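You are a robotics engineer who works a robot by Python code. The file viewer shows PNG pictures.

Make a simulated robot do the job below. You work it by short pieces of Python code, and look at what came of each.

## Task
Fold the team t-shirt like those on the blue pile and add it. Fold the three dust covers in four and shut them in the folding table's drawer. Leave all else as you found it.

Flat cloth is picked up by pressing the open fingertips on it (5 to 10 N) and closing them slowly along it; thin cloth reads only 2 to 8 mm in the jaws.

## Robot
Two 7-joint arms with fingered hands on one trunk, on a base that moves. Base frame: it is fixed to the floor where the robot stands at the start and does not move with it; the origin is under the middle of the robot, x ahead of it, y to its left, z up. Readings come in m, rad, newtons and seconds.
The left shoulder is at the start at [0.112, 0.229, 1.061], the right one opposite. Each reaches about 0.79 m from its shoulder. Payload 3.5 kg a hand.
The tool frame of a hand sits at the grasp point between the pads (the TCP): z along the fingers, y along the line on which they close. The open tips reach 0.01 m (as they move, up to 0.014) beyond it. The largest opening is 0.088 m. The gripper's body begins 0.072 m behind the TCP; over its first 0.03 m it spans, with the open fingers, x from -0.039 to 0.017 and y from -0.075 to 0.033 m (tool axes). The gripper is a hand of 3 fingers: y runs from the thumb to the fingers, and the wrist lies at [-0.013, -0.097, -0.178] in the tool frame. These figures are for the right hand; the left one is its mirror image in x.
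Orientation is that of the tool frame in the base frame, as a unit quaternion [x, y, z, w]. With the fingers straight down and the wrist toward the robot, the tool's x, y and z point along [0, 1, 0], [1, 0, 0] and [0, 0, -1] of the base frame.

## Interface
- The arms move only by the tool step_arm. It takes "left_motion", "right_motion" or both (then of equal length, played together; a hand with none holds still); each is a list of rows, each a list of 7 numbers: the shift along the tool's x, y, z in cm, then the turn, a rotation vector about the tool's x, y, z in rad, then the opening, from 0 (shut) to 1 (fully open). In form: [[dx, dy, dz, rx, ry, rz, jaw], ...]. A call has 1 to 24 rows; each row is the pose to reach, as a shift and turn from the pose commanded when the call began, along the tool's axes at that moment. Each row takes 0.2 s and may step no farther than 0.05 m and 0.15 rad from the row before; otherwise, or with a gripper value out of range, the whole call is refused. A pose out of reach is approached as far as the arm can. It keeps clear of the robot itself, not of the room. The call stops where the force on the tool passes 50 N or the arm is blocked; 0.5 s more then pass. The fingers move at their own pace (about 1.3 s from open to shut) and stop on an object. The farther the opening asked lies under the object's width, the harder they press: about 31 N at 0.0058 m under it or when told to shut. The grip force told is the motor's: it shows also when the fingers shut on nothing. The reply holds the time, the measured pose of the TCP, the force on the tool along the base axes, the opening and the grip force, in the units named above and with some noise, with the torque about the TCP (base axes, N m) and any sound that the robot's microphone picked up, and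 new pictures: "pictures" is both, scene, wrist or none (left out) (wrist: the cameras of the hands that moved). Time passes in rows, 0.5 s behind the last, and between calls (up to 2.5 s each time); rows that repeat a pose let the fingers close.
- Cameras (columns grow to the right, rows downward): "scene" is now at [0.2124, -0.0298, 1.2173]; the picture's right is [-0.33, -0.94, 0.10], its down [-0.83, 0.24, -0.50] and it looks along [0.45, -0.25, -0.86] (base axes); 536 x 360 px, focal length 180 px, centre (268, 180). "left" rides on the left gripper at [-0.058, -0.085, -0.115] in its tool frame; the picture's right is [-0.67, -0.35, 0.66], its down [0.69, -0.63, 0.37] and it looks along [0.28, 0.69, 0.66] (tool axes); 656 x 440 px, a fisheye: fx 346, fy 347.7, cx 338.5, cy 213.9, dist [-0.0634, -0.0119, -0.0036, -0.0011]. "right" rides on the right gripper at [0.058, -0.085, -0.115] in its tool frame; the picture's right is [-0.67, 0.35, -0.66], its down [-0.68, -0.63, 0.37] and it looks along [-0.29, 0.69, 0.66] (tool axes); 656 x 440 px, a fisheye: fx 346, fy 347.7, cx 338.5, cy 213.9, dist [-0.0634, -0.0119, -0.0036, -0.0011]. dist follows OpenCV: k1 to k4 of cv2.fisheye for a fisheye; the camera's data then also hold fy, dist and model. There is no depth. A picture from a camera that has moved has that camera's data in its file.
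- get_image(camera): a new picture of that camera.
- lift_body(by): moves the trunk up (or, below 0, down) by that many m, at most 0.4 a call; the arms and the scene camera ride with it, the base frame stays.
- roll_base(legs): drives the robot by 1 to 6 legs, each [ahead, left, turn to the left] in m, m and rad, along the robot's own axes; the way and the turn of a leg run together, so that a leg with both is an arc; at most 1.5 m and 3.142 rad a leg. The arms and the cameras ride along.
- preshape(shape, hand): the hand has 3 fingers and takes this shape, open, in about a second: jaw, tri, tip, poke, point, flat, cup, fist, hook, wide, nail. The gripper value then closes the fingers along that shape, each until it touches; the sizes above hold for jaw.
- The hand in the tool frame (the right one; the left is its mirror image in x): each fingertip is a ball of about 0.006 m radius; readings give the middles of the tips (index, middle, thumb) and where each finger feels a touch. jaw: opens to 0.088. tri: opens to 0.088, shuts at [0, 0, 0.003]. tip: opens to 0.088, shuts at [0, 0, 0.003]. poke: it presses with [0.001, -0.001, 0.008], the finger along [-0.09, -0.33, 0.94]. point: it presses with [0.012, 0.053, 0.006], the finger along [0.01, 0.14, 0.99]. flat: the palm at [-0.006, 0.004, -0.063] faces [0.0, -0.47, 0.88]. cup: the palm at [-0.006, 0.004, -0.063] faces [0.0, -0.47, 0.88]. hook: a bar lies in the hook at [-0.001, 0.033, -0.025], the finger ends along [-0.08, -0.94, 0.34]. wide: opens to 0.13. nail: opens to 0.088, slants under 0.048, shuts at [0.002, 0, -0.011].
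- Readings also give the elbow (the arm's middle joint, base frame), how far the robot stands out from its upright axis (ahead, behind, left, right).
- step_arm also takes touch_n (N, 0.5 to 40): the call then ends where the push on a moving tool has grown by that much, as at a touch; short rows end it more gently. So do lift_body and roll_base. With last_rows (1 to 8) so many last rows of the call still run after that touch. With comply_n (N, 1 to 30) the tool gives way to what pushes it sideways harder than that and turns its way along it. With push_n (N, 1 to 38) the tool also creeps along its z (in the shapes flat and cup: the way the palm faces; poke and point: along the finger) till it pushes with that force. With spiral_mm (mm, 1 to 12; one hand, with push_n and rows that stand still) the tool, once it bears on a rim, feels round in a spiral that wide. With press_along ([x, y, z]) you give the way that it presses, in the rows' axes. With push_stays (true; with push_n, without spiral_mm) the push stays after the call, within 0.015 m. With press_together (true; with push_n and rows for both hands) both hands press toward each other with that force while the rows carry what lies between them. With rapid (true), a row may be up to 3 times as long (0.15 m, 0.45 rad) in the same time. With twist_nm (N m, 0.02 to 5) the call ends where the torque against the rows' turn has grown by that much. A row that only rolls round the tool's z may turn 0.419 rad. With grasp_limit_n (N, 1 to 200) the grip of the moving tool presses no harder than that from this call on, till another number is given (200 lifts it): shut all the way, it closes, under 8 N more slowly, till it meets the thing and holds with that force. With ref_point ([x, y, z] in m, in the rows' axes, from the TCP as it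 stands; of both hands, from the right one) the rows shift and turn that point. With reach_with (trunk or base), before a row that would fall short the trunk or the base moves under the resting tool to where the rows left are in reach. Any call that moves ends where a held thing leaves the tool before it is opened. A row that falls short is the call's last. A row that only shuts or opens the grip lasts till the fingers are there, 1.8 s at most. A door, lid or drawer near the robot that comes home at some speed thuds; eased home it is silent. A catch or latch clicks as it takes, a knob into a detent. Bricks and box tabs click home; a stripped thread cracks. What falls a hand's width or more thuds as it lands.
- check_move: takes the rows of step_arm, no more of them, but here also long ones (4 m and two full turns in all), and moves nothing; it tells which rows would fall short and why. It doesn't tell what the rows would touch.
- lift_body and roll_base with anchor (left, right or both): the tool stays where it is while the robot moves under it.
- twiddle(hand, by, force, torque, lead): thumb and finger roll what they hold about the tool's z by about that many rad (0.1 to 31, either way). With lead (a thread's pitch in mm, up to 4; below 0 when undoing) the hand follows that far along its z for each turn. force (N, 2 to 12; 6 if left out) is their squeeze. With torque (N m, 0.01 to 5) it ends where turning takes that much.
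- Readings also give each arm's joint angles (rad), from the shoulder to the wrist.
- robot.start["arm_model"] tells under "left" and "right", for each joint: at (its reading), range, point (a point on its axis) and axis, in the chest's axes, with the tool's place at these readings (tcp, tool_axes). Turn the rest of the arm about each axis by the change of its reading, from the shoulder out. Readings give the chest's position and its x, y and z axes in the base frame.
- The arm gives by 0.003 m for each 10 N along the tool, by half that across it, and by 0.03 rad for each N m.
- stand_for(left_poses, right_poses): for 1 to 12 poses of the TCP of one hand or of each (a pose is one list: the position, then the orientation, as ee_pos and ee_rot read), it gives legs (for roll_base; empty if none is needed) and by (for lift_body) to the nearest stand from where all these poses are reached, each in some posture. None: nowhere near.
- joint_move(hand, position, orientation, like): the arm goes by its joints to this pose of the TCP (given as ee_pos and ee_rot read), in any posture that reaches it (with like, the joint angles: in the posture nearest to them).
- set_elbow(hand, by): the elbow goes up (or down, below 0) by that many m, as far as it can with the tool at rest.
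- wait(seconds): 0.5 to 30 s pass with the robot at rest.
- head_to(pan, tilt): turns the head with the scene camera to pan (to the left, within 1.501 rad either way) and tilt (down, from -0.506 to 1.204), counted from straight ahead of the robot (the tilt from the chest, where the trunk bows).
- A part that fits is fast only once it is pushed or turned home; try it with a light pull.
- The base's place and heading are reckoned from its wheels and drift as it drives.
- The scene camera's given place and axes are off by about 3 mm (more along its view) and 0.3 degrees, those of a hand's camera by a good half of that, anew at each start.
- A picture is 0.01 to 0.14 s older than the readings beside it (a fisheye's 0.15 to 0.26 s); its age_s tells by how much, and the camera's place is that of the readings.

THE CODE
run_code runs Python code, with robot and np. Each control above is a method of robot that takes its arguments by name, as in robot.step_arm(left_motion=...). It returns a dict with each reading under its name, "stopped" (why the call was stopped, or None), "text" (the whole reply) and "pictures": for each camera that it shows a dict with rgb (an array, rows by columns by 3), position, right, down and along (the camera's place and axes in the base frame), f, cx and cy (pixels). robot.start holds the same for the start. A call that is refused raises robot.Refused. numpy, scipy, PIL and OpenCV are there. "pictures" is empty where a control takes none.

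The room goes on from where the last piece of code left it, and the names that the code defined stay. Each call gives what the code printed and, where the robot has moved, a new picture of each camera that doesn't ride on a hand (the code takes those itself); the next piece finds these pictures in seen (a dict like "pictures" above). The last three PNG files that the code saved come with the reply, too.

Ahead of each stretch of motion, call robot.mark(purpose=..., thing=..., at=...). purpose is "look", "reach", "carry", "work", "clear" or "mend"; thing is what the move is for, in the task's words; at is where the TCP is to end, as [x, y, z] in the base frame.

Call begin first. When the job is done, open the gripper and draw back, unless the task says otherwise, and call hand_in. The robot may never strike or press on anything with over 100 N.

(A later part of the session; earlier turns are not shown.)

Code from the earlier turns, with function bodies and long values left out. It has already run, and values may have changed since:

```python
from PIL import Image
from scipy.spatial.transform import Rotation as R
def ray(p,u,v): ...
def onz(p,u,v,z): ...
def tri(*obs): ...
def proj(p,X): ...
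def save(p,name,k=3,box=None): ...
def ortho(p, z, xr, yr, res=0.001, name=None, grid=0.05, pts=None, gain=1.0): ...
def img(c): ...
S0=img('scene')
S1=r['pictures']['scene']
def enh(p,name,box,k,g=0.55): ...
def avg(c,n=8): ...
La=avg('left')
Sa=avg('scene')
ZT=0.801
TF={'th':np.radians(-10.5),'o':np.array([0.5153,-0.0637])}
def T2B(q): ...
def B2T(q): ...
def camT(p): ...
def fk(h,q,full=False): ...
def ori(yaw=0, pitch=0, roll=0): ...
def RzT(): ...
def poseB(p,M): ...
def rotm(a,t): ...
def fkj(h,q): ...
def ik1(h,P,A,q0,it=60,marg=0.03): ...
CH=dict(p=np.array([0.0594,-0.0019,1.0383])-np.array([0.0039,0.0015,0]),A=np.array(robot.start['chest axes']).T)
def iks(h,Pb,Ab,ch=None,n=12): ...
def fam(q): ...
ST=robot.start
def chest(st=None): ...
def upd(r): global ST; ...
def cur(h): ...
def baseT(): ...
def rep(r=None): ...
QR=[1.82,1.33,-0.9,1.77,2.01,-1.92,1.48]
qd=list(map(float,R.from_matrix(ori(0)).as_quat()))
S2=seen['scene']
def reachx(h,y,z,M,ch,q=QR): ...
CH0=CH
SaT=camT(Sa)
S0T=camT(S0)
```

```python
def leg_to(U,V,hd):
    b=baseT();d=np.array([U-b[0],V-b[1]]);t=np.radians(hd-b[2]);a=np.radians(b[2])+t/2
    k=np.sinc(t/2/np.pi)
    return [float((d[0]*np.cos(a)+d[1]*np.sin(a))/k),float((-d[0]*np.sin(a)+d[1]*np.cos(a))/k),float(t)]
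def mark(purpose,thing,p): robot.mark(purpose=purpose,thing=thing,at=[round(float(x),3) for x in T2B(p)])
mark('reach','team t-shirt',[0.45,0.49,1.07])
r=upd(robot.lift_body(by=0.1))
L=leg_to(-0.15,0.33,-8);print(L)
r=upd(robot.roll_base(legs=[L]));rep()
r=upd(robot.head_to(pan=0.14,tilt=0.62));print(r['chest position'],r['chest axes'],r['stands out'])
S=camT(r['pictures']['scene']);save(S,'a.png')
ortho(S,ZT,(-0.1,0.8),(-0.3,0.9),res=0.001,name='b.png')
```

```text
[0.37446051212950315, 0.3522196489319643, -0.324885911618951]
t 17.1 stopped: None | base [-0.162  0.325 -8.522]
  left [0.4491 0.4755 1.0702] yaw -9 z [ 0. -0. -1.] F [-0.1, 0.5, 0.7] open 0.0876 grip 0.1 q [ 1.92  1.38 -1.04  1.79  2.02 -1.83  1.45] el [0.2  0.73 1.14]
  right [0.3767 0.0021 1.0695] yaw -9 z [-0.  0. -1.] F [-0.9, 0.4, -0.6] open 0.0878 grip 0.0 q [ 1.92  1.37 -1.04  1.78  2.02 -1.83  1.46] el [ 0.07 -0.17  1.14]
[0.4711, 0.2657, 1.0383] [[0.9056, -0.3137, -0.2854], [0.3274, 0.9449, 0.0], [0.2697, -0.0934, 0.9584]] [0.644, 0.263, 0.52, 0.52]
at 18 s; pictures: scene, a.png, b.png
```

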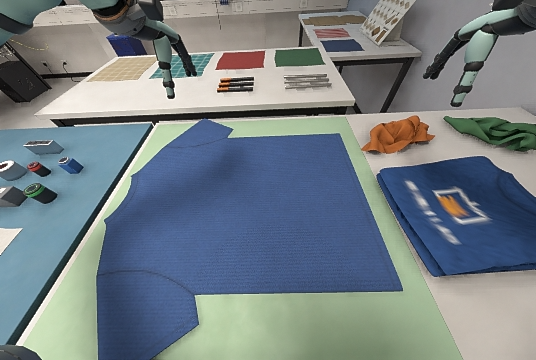

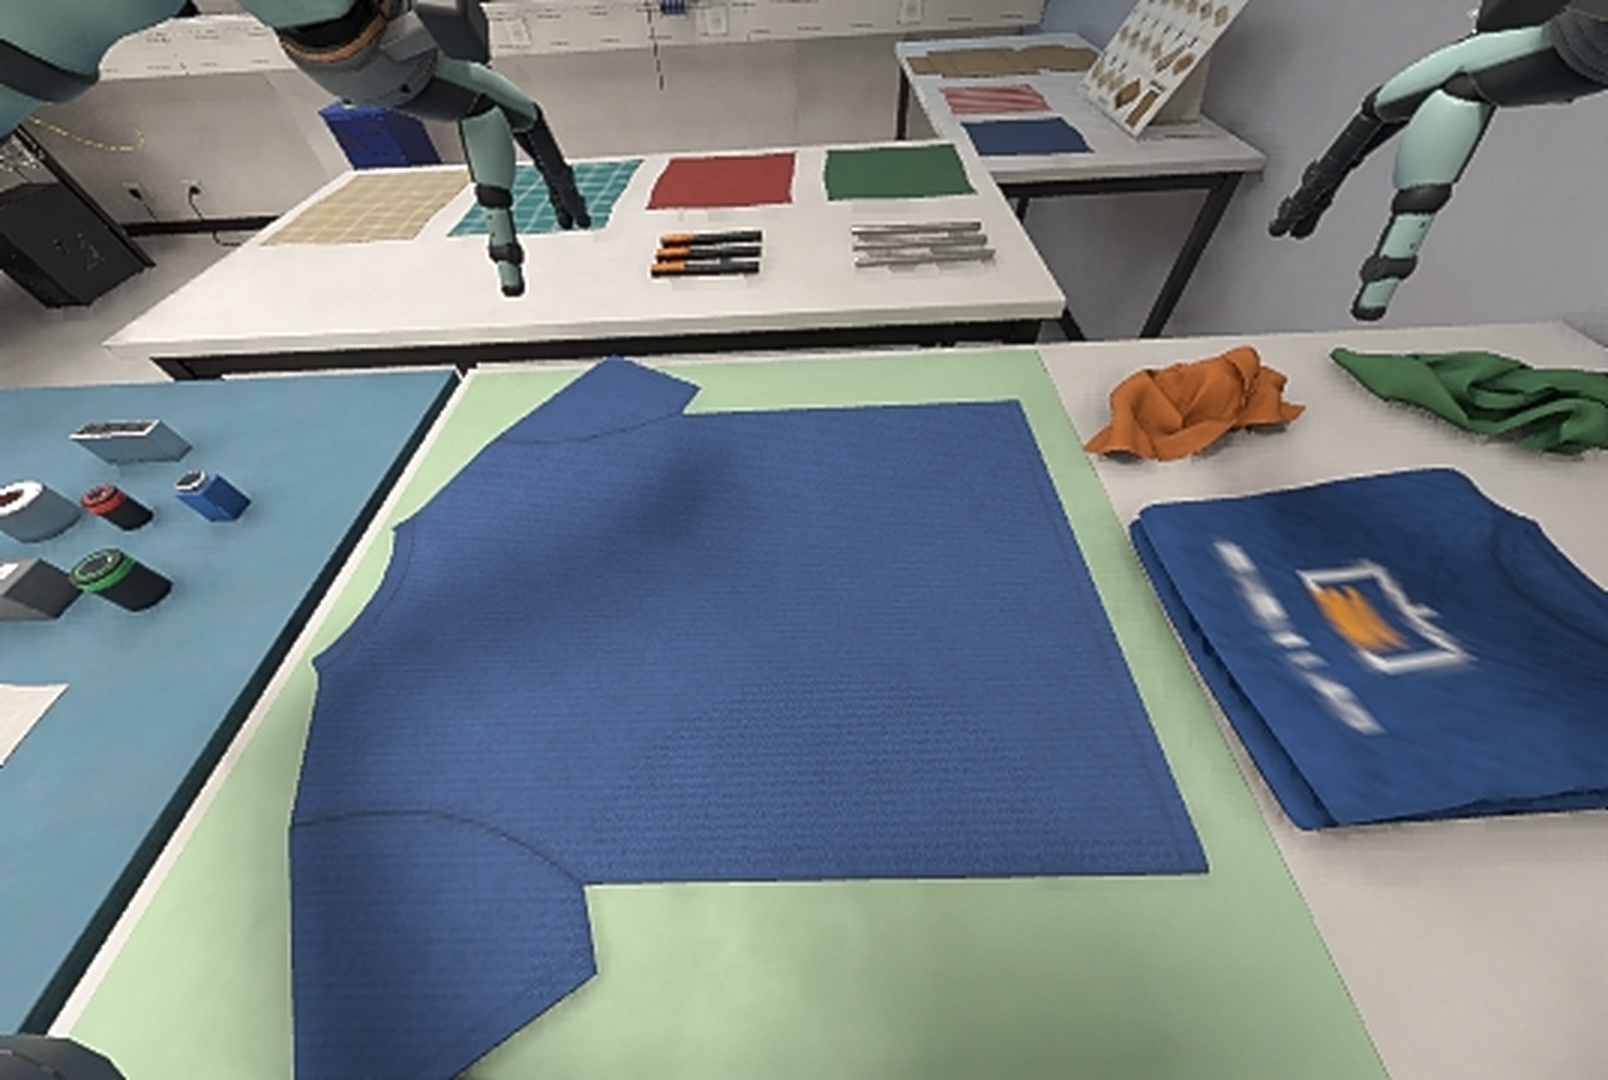

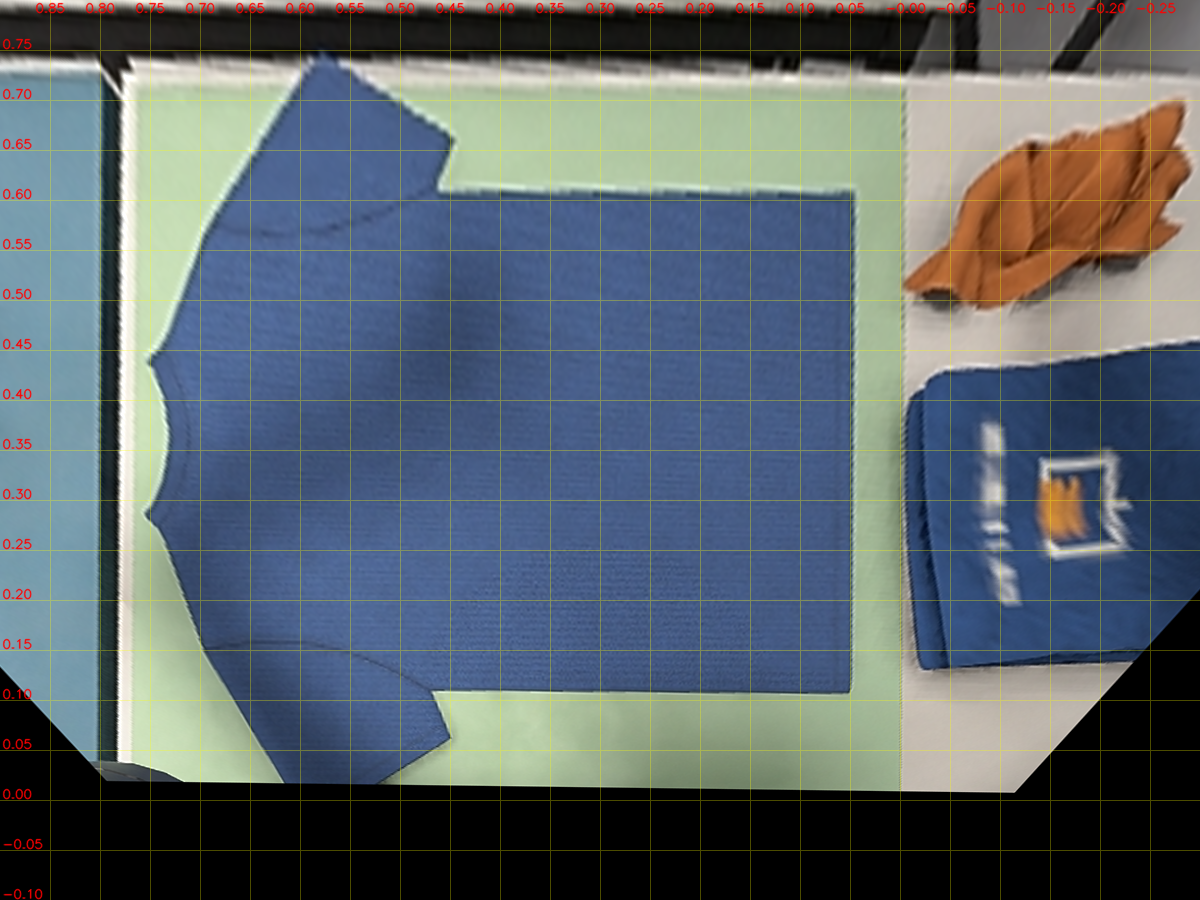

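```python
from scipy.interpolate import PchipInterpolator
JAW={'left':1.0,'right':1.0}
def torows(h,poses):
    p0,M0=cur(h);out=[]
    for p,M,j in poses:
        out.append([*map(float,100*M0.T@(np.array(p)-p0)),*map(float,R.from_matrix(M0.T@M).as_rotvec()),float(np.clip(j,0,1))])
    return out
def plan(L=None,Rt=None,speed=0.18,wspeed=0.6,n=None,ease=True):
    W={}
    for h,w in(('left',L),('right',Rt)):
        if w is None: continue
        p0,M0=cur(h);ws=[(p0,M0,JAW[h])]
        for a in w:
            a=tuple(a)+(None,)*(3-len(a))
            ws.append((np.array(a[0],float) if a[0] is not None else ws[-1][0],a[1] if a[1] is not None else ws[-1][1],a[2] if a[2] is not None else ws[-1][2]))
        W[h]=ws
    m=len(next(iter(W.values())));assert all(len(w)==m for w in W.values())
    seg=[max(max(np.linalg.norm(w[i+1][0]-w[i][0])/speed,R.from_matrix(w[i][1].T@w[i+1][1]).magnitude()/wspeed,0.02) for w in W.values()) for i in range(m-1)]
    T=np.r_[0,np.cumsum(seg)];N=n or max(1,int(np.ceil(T[-1]/0.2))+(1 if ease else 0))
    while True:
        v=np.ones(N)
        if ease and N>=4: v[0]=v[-1]=0.5
        ts=np.minimum(np.cumsum(v)/v.sum()*T[-1],T[-1]);out={};ok=True
        for h,ws in W.items():
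            P=PchipInterpolator(T,np.array([w[0] for w in ws]))(ts);J=np.interp(ts,T,[w[2] for w in ws])
            from scipy.spatial.transform import Slerp
            Ms=Slerp(T,R.from_matrix([w[1] for w in ws]))(ts).as_matrix()
            out[h]=list(zip(P,Ms,J))
            PP=np.vstack([ws[0][0],P]);MM=[ws[0][1]]+list(Ms)
            if np.linalg.norm(np.diff(PP,axis=0),axis=1).max()>0.048 or max(R.from_matrix(MM[i].T@MM[i+1]).magnitude() for i in range(N))>0.143: ok=False
        if ok: return out
        N+=1
def chk(pl):
    N=len(next(iter(pl.values())));idx=np.unique(np.linspace(0,N-1,min(N,24)).round().astype(int))
    t=robot.check_move(**{h+'_motion':torows(h,[v[i] for i in idx]) for h,v in pl.items()})['text']
    return '\n'.join(l for l in t.split('\n') if 'fingertips' not in l)
def run(pl,**kw):
    N=len(next(iter(pl.values())));k=int(np.ceil(N/24));cuts=np.linspace(0,N,k+1).round().astype(int)
    for a,b in zip(cuts[:-1],cuts[1:]):
        r=upd(robot.step_arm(**{h+'_motion':torows(h,v[a:b]) for h,v in pl.items()},**kw))
        for h,v in pl.items(): JAW[h]=float(v[b-1][2])
        if r['stopped']: break
    return r
def go(L=None,Rt=None,speed=0.18,n=None,ease=True,force=False,**kw):
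    pl=plan(L,Rt,speed=speed,n=n,ease=ease);t=chk(pl)
    if 'short' in t and not force: raise RuntimeError(t)
    return run(pl,**kw)
for U,yaw,roll in((0.665,0,0),(0.655,0,0),(0.665,-8,0),(0.67,-25,15),(0.675,-30,20)):
    pl=plan([([U-0.03,0.545,0.88],ori(yaw,0,roll),0.55),([U,0.545,0.808],)],[([0.56,0.08,0.88],ori(0),0.55),([0.565,0.08,0.808],)])
    print(U,yaw,roll,chk(pl))
```

```text
0.665 0 0 every row is in reach
0.655 0 0 every row is in reach
0.665 -8 0 every row is in reach
0.67 -25 15 every row is in reach
0.675 -30 20 every row is in reach
at 18 s; pictures: scene
```

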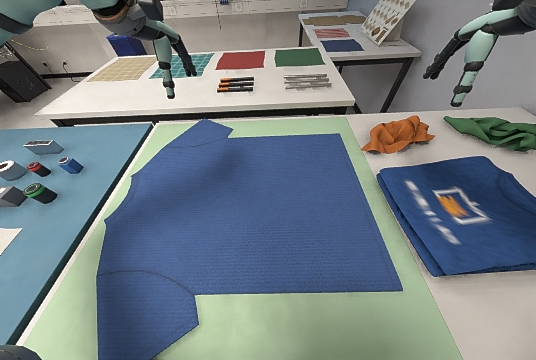

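```python
for yaw,roll in((90,0),(90,-20),(90,-35),(70,-20),(70,-30),(60,-15),(60,-25),(45,0),(45,-15)):
    pl=plan(Rt=[([0.56,0.08,0.88],ori(yaw,0,roll),0.55),([0.593,0.085,0.808],)])
    print('R',yaw,roll,chk(pl)[:170])
for U,yaw,roll in((0.68,0,0),(0.69,0,0),(0.69,-30,20),(0.68,-60,30),(0.66,-60,30),(0.66,-90,35)):
    pl=plan([([U-0.03,0.55,0.88],ori(yaw,0,roll),0.55),([U,0.55,0.808],)])
    print('L',U,yaw,roll,chk(pl)[:170])
```

```text
R 90 0 right hand would fall short: row 13, 14, 15, 16, 17, 18 (row 13: the arm is stretched; short by 0.019 m and 0.087 rad; no clear posture reaches the last pose from here; i
R 90 -20 right hand would fall short: row 16, 17, 18 (row 16: the arm is stretched; short by 0.029 m and 0.035 rad; the last pose is in reach with the trunk moved by -0.1 m; with 
R 90 -35 right hand would fall short: row 19 (row 19: the arm is stretched; short by 0.005 m and 0.0 rad; the last pose is in reach with the trunk moved by -0.1 m; with reach_with
R 70 -20 right hand would fall short: row 15 (row 15: the arm is stretched; short by 0.021 m and 0.0 rad; the last pose is in reach with the trunk moved by -0.1 m; with reach_with
R 70 -30 every row is in reach
R 60 -15 right hand would fall short: row 14 (row 14: the arm is stretched; short by 0.02 m and 0.0 rad; the last pose is in reach with the trunk moved by -0.1 m; with reach_with 
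R 60 -25 every row is in reach
R 45 0 right hand would fall short: row 10, 11, 12 (row 10: the arm is stretched; short by 0.013 m and 0.0 rad; the last pose is in reach with the trunk moved by -0.05 m; with r
R 45 -15 every row is in reach
L 0.68 0 0 left hand would fall short: row 12 (row 12: the arm is stretched; short by 0.01 m and 0.0 rad; the last pose is in reach with the trunk moved by -0.1 m; with reach_with t
L 0.69 0 0 left hand would fall short: row 11, 12 (row 11: the arm is stretched; short by 0.017 m and 0.0 rad; the last pose is in reach with the trunk moved by -0.05 m; with reach_
L 0.69 -30 20 left hand would fall short: row 12 (row 12: the arm is stretched; short by 0.008 m and 0.0 rad; the last pose is in reach with the trunk moved by -0.1 m; with reach_with 
L 0.68 -60 30 every row is in reach
L 0.66 -60 30 every row is in reach
L 0.66 -90 35 left hand would fall short: row 16 (row 16: the arm is stretched; short by 0.004 m and 0.0 rad; the last pose is in reach with the trunk moved by -0.1 m; with reach_with
at 18 s; pictures: scene
```

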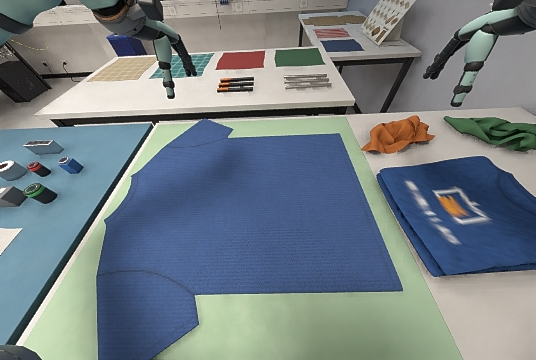

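```python
mark('reach','team t-shirt',[0.66,0.55,0.83])
r=go([([0.63,0.545,0.89],ori(-5),0.55),([0.66,0.55,0.83],)],[([0.55,0.07,0.89],ori(0),0.5),([0.583,0.076,0.83],)],speed=0.22);rep()
def wr(h,z=ZT,half=0.12,name=None,res=0.0004,c=None):
    p=camT(img(h));c=cur(h)[0] if c is None else c
    P,M=cur(h);tips=[P+M@np.array(t) for t in ST[h+'_fingertips']]
    ortho(p,z,(c[0]-half,c[0]+half),(c[1]-half,c[1]+half),res=res,name=name,grid=0.02,pts=tips);return p
def side(names,out):
    ims=[Image.open(n) if isinstance(n,str) else Image.fromarray(n) for n in names];H=max(i.height for i in ims);o=Image.new('RGB',(sum(i.width for i in ims),H));x=0
    for i in ims:o.paste(i,(x,0));x+=i.width
    o.save(out)
pl_=wr('left',name='t1.jpg');pr_=wr('right',name='t2.jpg');side(['t1.jpg','t2.jpg'],'a.png');side([pl_['rgb'],pr_['rgb']],'b.png')
print(ST['left_fingertips'],ST['right_fingertips'])
```

```text
t 21.0 stopped: None | base [-0.163  0.325 -8.522]
  left [0.6618 0.5495 0.8286] yaw -5 z [-0.  0. -1.] F [0.6, 0.2, 0.2] open 0.0468 grip 0.2 q [ 1.55  0.84 -0.99  0.66  1.53 -1.12  0.54] el [0.28 0.62 1.01]
  right [0.5845 0.0759 0.8309] yaw 0 z [-0.  0. -1.] F [0.2, -0.2, 0.1] open 0.0436 grip 0.0 q [ 1.65  0.58 -1.07  0.79  1.43 -1.18  0.77] el [ 0.21 -0.02  1.01]
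  >> left joints allow a turn about the tool's z of: [0.175, -0.698]
  >> right joints allow a turn about the tool's z of: [0.698, -0.349]
[[-0.0055, 0.0296, 0.0029], [0.009, 0.0298, 0.0036], [0.0003, -0.031, 0.0018]] [[0.0045, 0.0269, 0.0033], [-0.0087, 0.0281, 0.0028], [-0.0007, -0.0281, 0.002]]
at 21 s; pictures: scene, a.png, b.png
```

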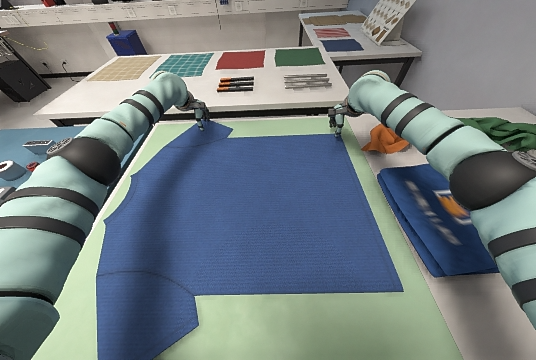

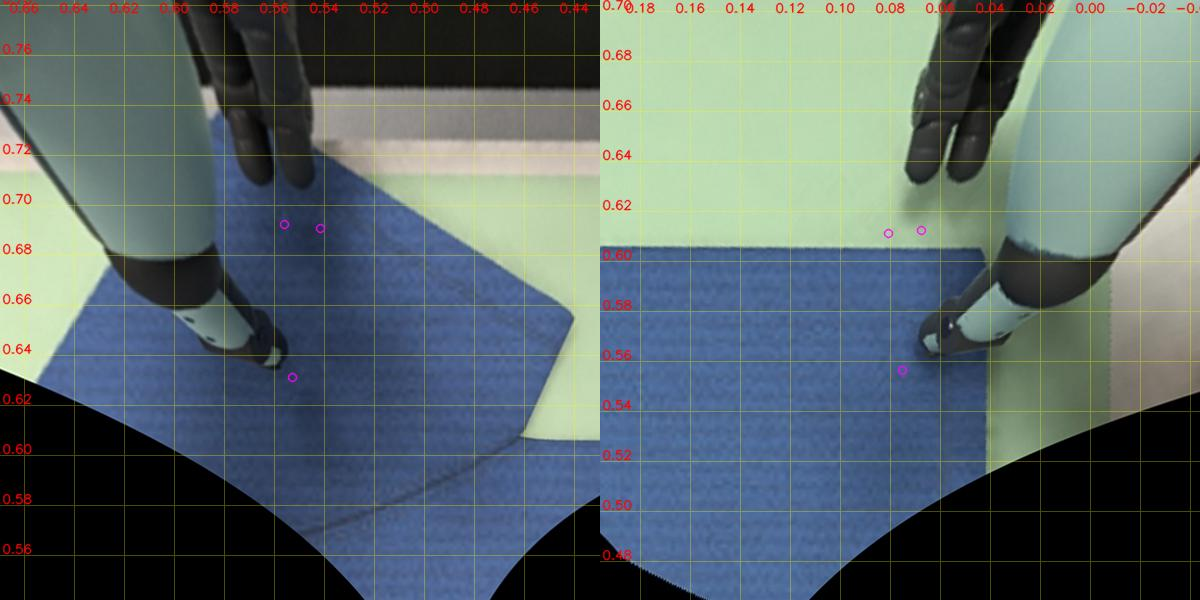

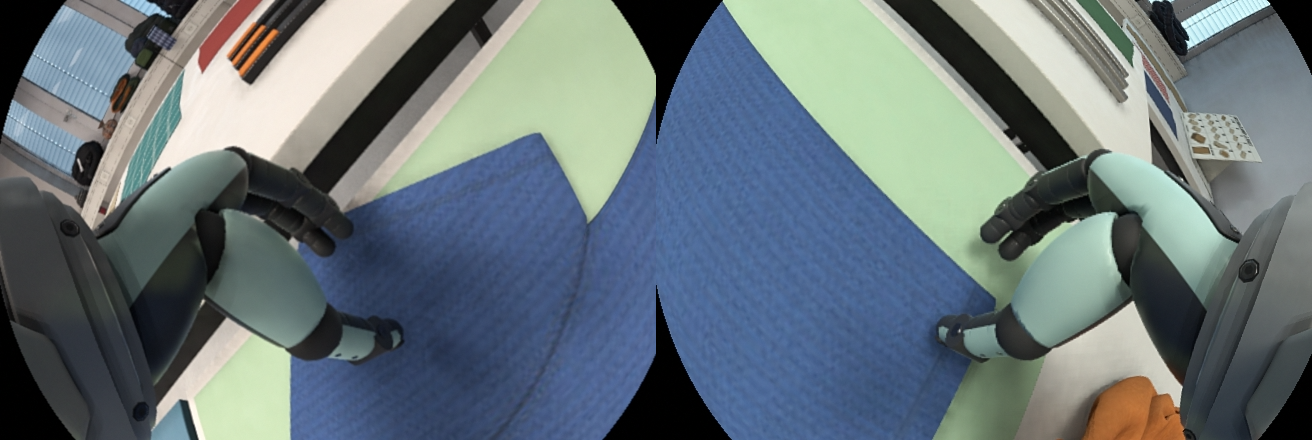

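```python
mark('reach','team t-shirt',[0.66,0.55,0.812])
r=go([([0.661,0.55,0.819],),([0.661,0.55,0.804],)],[([0.583,0.066,0.819],),([0.583,0.066,0.804],)],n=5,ease=False,touch_n=3);rep()
```

```text
t 22.9 stopped: stopped in row 5 (right hand): the force on the tool changed by as much as was asked; the commanded pose now lies on the row's line, as far along as the tool got | base [-0.163  0.325 -8.522]
  left [0.6609 0.5498 0.8124] yaw -5 z [-0.  0. -1.] F [-1.0, 0.7, 1.2] open 0.047 grip 0.0 q [ 1.52  0.83 -0.98  0.66  1.51 -1.09  0.53] el [0.28 0.62 1.  ]
  right [0.5838 0.0654 0.8107] yaw 0 z [-0.01  0.01 -1.  ] F [-0.6, 0.0, 2.8] open 0.0441 grip 0.1 q [ 1.61  0.59 -1.06  0.78  1.41 -1.14  0.74] el [ 0.2  -0.02  1.  ]
  >> left joints allow a turn about the tool's z of: [0.175, -0.698]
  >> right joints allow a turn about the tool's z of: [0.698, -0.349]
  >> stopped in row 5 (right hand): the force on the tool changed by as much as was asked; the commanded pose now lies on the row's line, as far along as the tool got
at 23 s; pictures: scene
```

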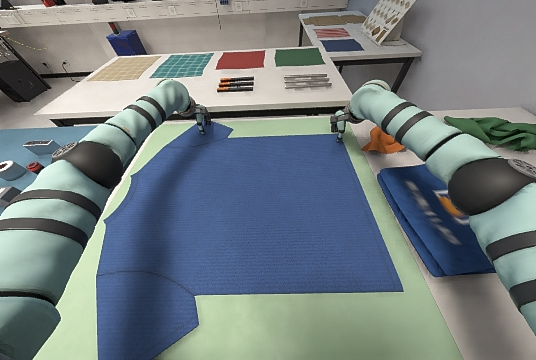

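```python
def pinch(hands,keep={},push=6,nclose=8,pre=2,post=2,**kw):
    # keep: +1 fingers stay, -1 thumb stays, 0 middle stays
    mo={}
    for h in hands:
        j0=JAW[h];half=j0*8.8/2-0.1;rows=[[0,0,0,0,0,0,j0]]*pre
        for i in range(1,nclose+1):
            f=i/nclose;rows.append([0,keep.get(h,0)*half*f,0,0,0,0,j0*(1-f)])
        rows+= [rows[-1]]*post;mo[h+'_motion']=rows
    r=upd(robot.step_arm(**mo,push_n=push,**kw))
    for h in hands: JAW[h]=0.0
    return r
mark('work','team t-shirt',[0.64,0.55,0.811])
r=pinch(['left','right'],{'left':-1,'right':-1});rep()
pl_=img('left');pr_=img('right');side([pl_['rgb'],pr_['rgb']],'b.png')
save(pl_,'t1.jpg',3,(250,180,480,400));save(pr_,'t2.jpg',3,(190,180,420,400));side(['t1.jpg','t2.jpg'],'a.png')
print(ST['left_fingertips'],ST['right_fingertips'])
```

```text
t 25.8 stopped: None | base [-0.163  0.325 -8.522]
  left [0.6363 0.5525 0.8118] yaw -5 z [ 0.  0. -1.] F [2.5, -1.0, 7.7] open 0.0061 grip 30.7 q [ 1.45  0.95 -1.    0.92  1.47 -1.11  0.7 ] el [0.26 0.66 1.  ]
  right [0.5603 0.0652 0.81  ] yaw 0 z [ 0.  0. -1.] F [0.6, -0.2, 6.6] open 0.0045 grip 31.1 q [ 1.56  0.68 -1.07  0.99  1.37 -1.17  0.87] el [ 0.19 -0.05  1.  ]
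  >> right_touch: [[0.0079, 0.0121, 0.0108], -, -]
  >> left joints allow a turn about the tool's z of: [0.524, -1.047]
  >> right joints allow a turn about the tool's z of: [1.047, -0.698]
[[-0.0059, 0.0105, 0.0026], [0.0081, 0.0058, 0.0021], [-0.0033, 0.0, -0.0008]] [[0.0055, 0.0108, 0.0036], [-0.0074, 0.0074, 0.0034], [0.0023, 0.0006, -0.0002]]
at 26 s; pictures: scene, b.png, a.png
```

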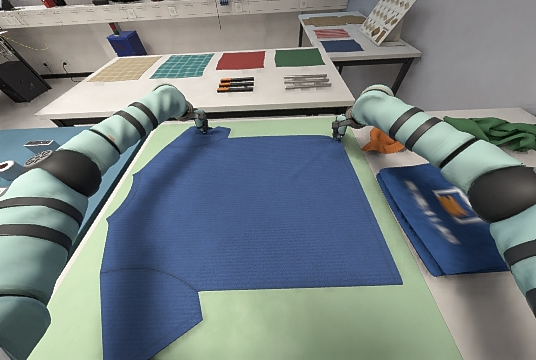

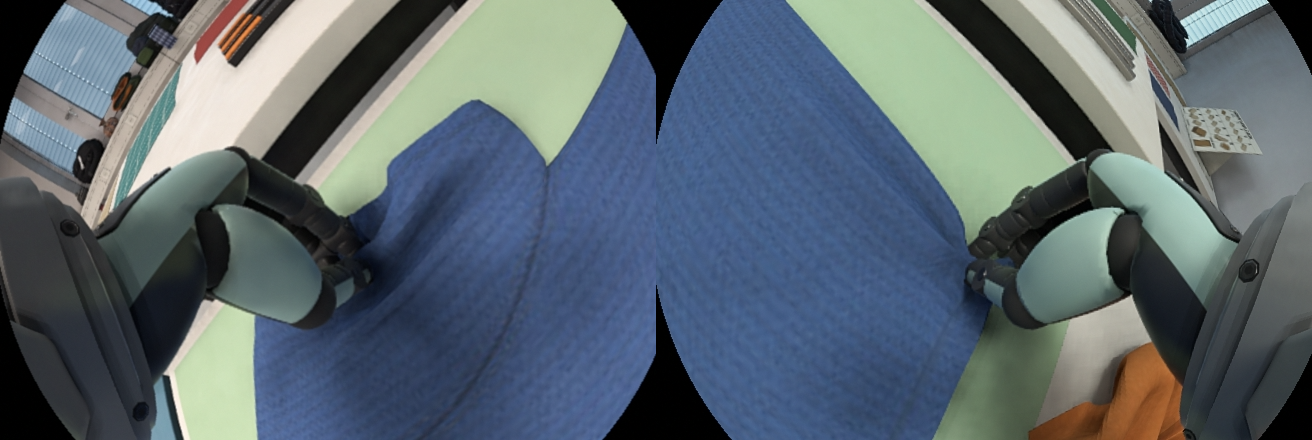

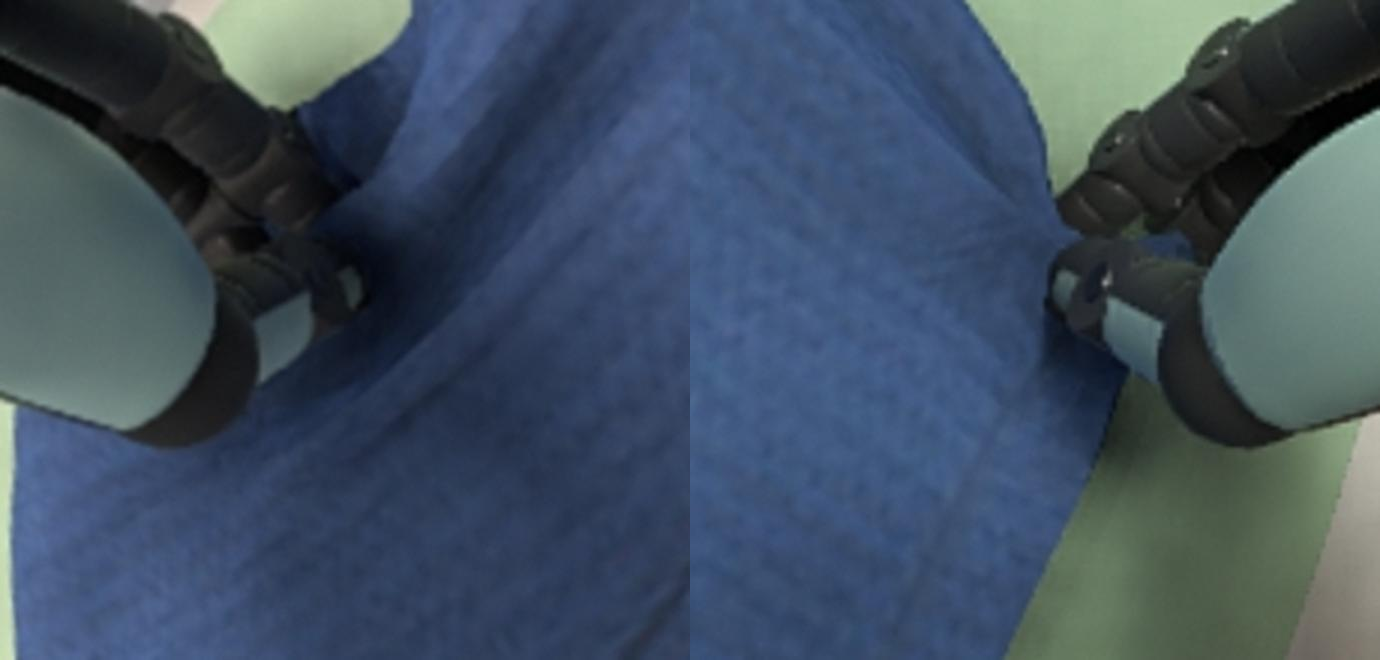

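```python
S=camT(seen['scene']);ortho(S,ZT,(0,0.8),(-0.05,0.85),res=0.001,name='t0.jpg')
mark('work','team t-shirt',[0.54,0.55,0.915])
r=go([([0.625,0.552,0.86],),([0.54,0.552,0.915],ori(-3,10))],[([0.558,0.064,0.84],),([0.515,0.062,0.875],ori(0,10))],speed=0.12);rep()
S=camT(img('scene'));save(S,'a.png')
pl_=img('left');pr_=img('right');side([pl_['rgb'],pr_['rgb']],'b.png');Image.open('t0.jpg').save('c.png')
```

```text
t 28.8 stopped: None | base [-0.163  0.325 -8.522]
  left [0.5395 0.5509 0.9103] yaw -3 z [ 0.17 -0.01 -0.99] F [0.5, -0.1, 0.1] open 0.0 grip 31.0 q [ 1.37  1.39 -0.93  1.74  1.35 -1.27  1.27] el [0.19 0.76 1.05]
  right [0.5158 0.0621 0.8722] yaw 0 z [ 0.16 -0.   -0.99] F [0.2, 0.7, 0.1] open 0.0036 grip 31.2 q [ 1.52  0.94 -1.03  1.51  1.23 -1.26  1.2 ] el [ 0.15 -0.11  1.01]
  >> left joints allow a turn about the tool's z of: [2.094, -1.396]
  >> right joints allow a turn about the tool's z of: [1.571, -1.571]
at 29 s; pictures: scene, a.png, b.png, c.png
```

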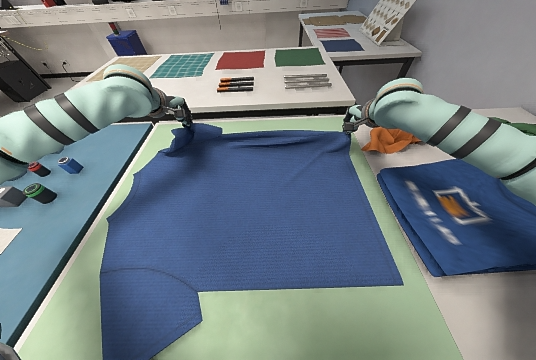

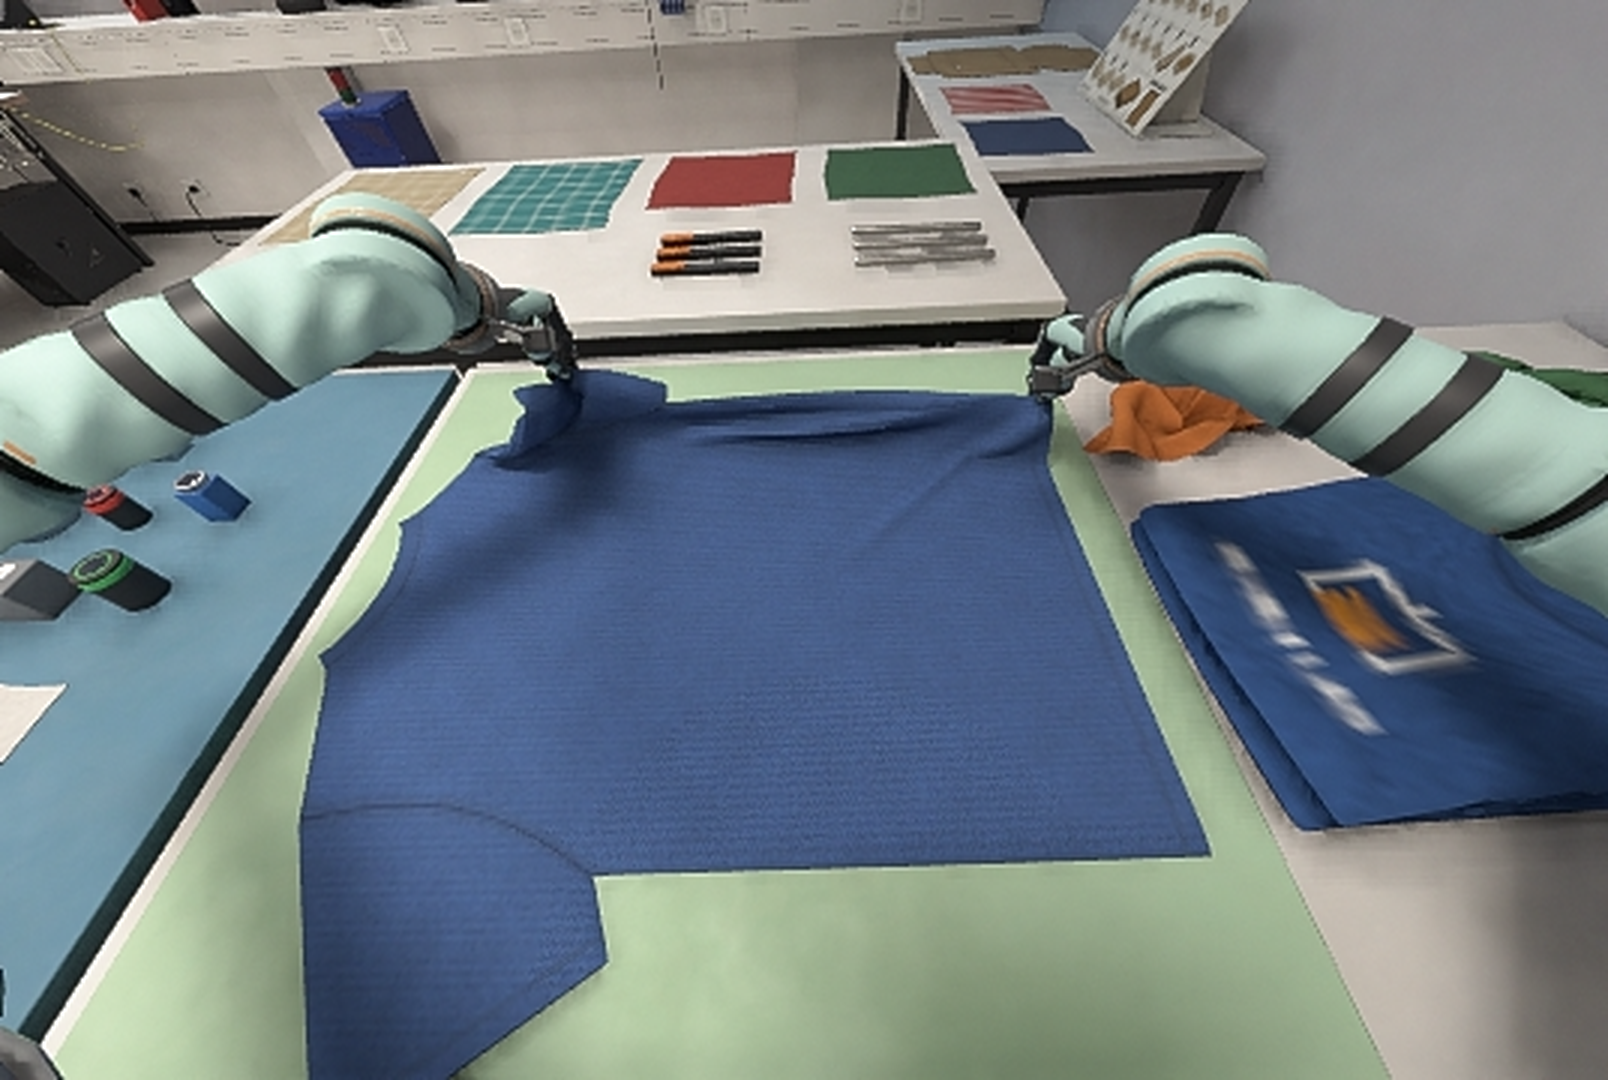

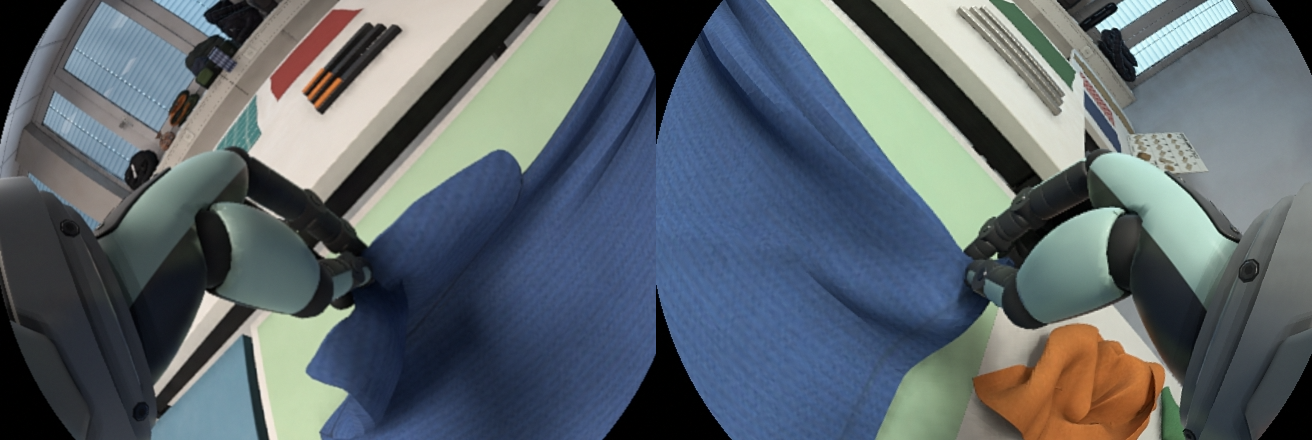

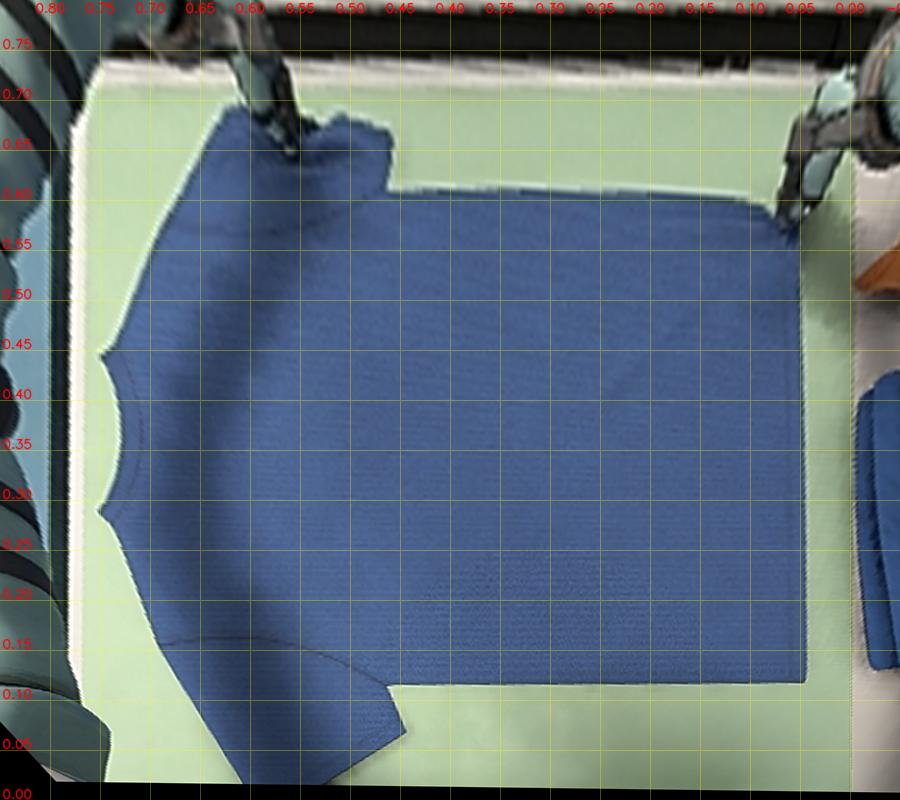

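```python
mark('work','team t-shirt',[0.385,0.552,0.84])
r=go([([0.45,0.555,0.895],ori(-2,18)),([0.385,0.556,0.845],ori(0,25))],[([0.47,0.06,0.862],ori(0,18)),([0.435,0.059,0.835],ori(0,25))],speed=0.12);rep()
S=camT(img('scene'));save(S,'a.png',4,(60,90,440,300));ortho(S,ZT+0.006,(0,0.8),(-0.05,0.85),res=0.001,name='c.png')
pl_=img('left');pr_=img('right');side([pl_['rgb'],pr_['rgb']],'b.png')
```

```text
t 32.4 stopped: None | base [-0.163  0.325 -8.522]
  left [0.3868 0.5582 0.8446] yaw 0 z [ 0.42 -0.   -0.91] F [-0.2, -0.1, 1.1] open 0.0 grip 31.1 q [ 0.92  1.7  -0.95  2.47  0.59 -1.34  2.11] el [0.11 0.82 1.07]
  right [0.4353 0.0587 0.835 ] yaw -0 z [ 0.42 -0.   -0.91] F [1.2, 0.6, 0.5] open 0.0036 grip 30.8 q [ 1.18  1.13 -0.99  2.02  0.65 -1.21  1.61] el [ 0.08 -0.17  0.97]
  >> left joints allow a turn about the tool's z of: [0.698, -0.698]
  >> right joints allow a turn about the tool's z of: [2.094, -0.698]
at 32 s; pictures: scene, a.png, c.png, b.png
```

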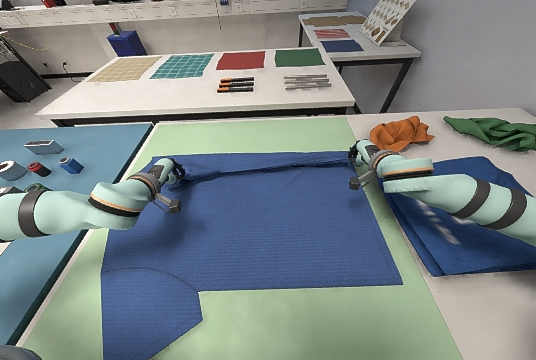

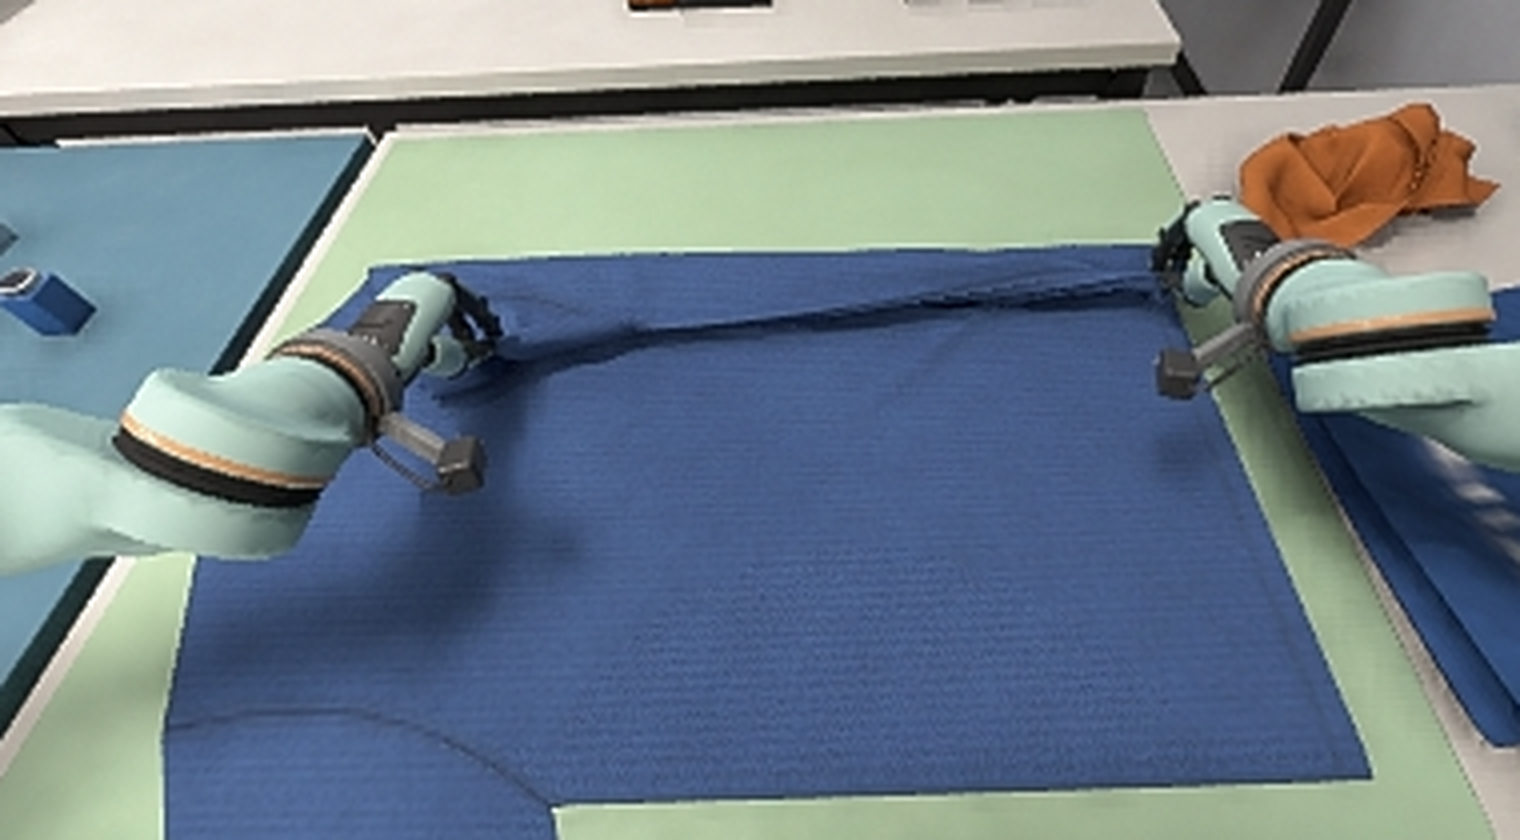

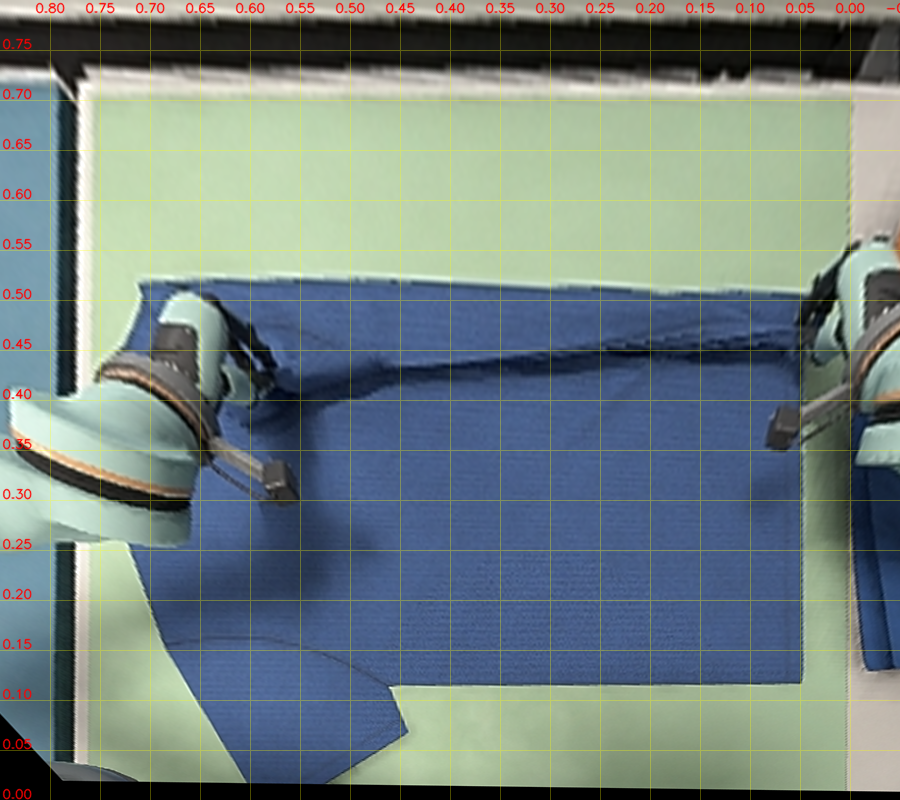

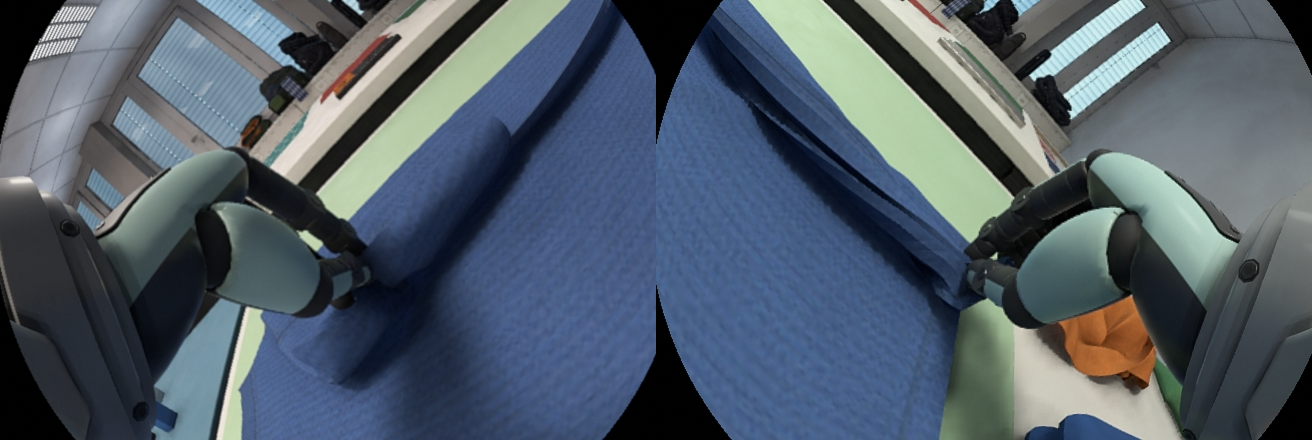

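```python
def con(p,name,box,k,lo=2,hi=98):
    a=p['rgb'][box[1]:box[3],box[0]:box[2]].astype(float)
    b=a[...,2];m=(a[...,2]>a[...,0]*1.25)
    l,h_=np.percentile(b[m] if m.sum()>100 else b,[lo,hi])
    a=np.clip((a-0.6*l)/(h_*1.05-0.6*l),0,1)**0.8*255
    im=Image.fromarray(a.astype(np.uint8));im.resize((int(im.width*k),int(im.height*k)),Image.BICUBIC).save(name)
con(avg('left',4),'a.png',(220,0,656,440),2.5);con(avg('right',4),'b.png',(0,0,436,440),2.5);con(avg('scene',6),'c.png',(130,130,380,220),6)
```

```text
at 32 s; pictures: a.png, b.png, c.png
```

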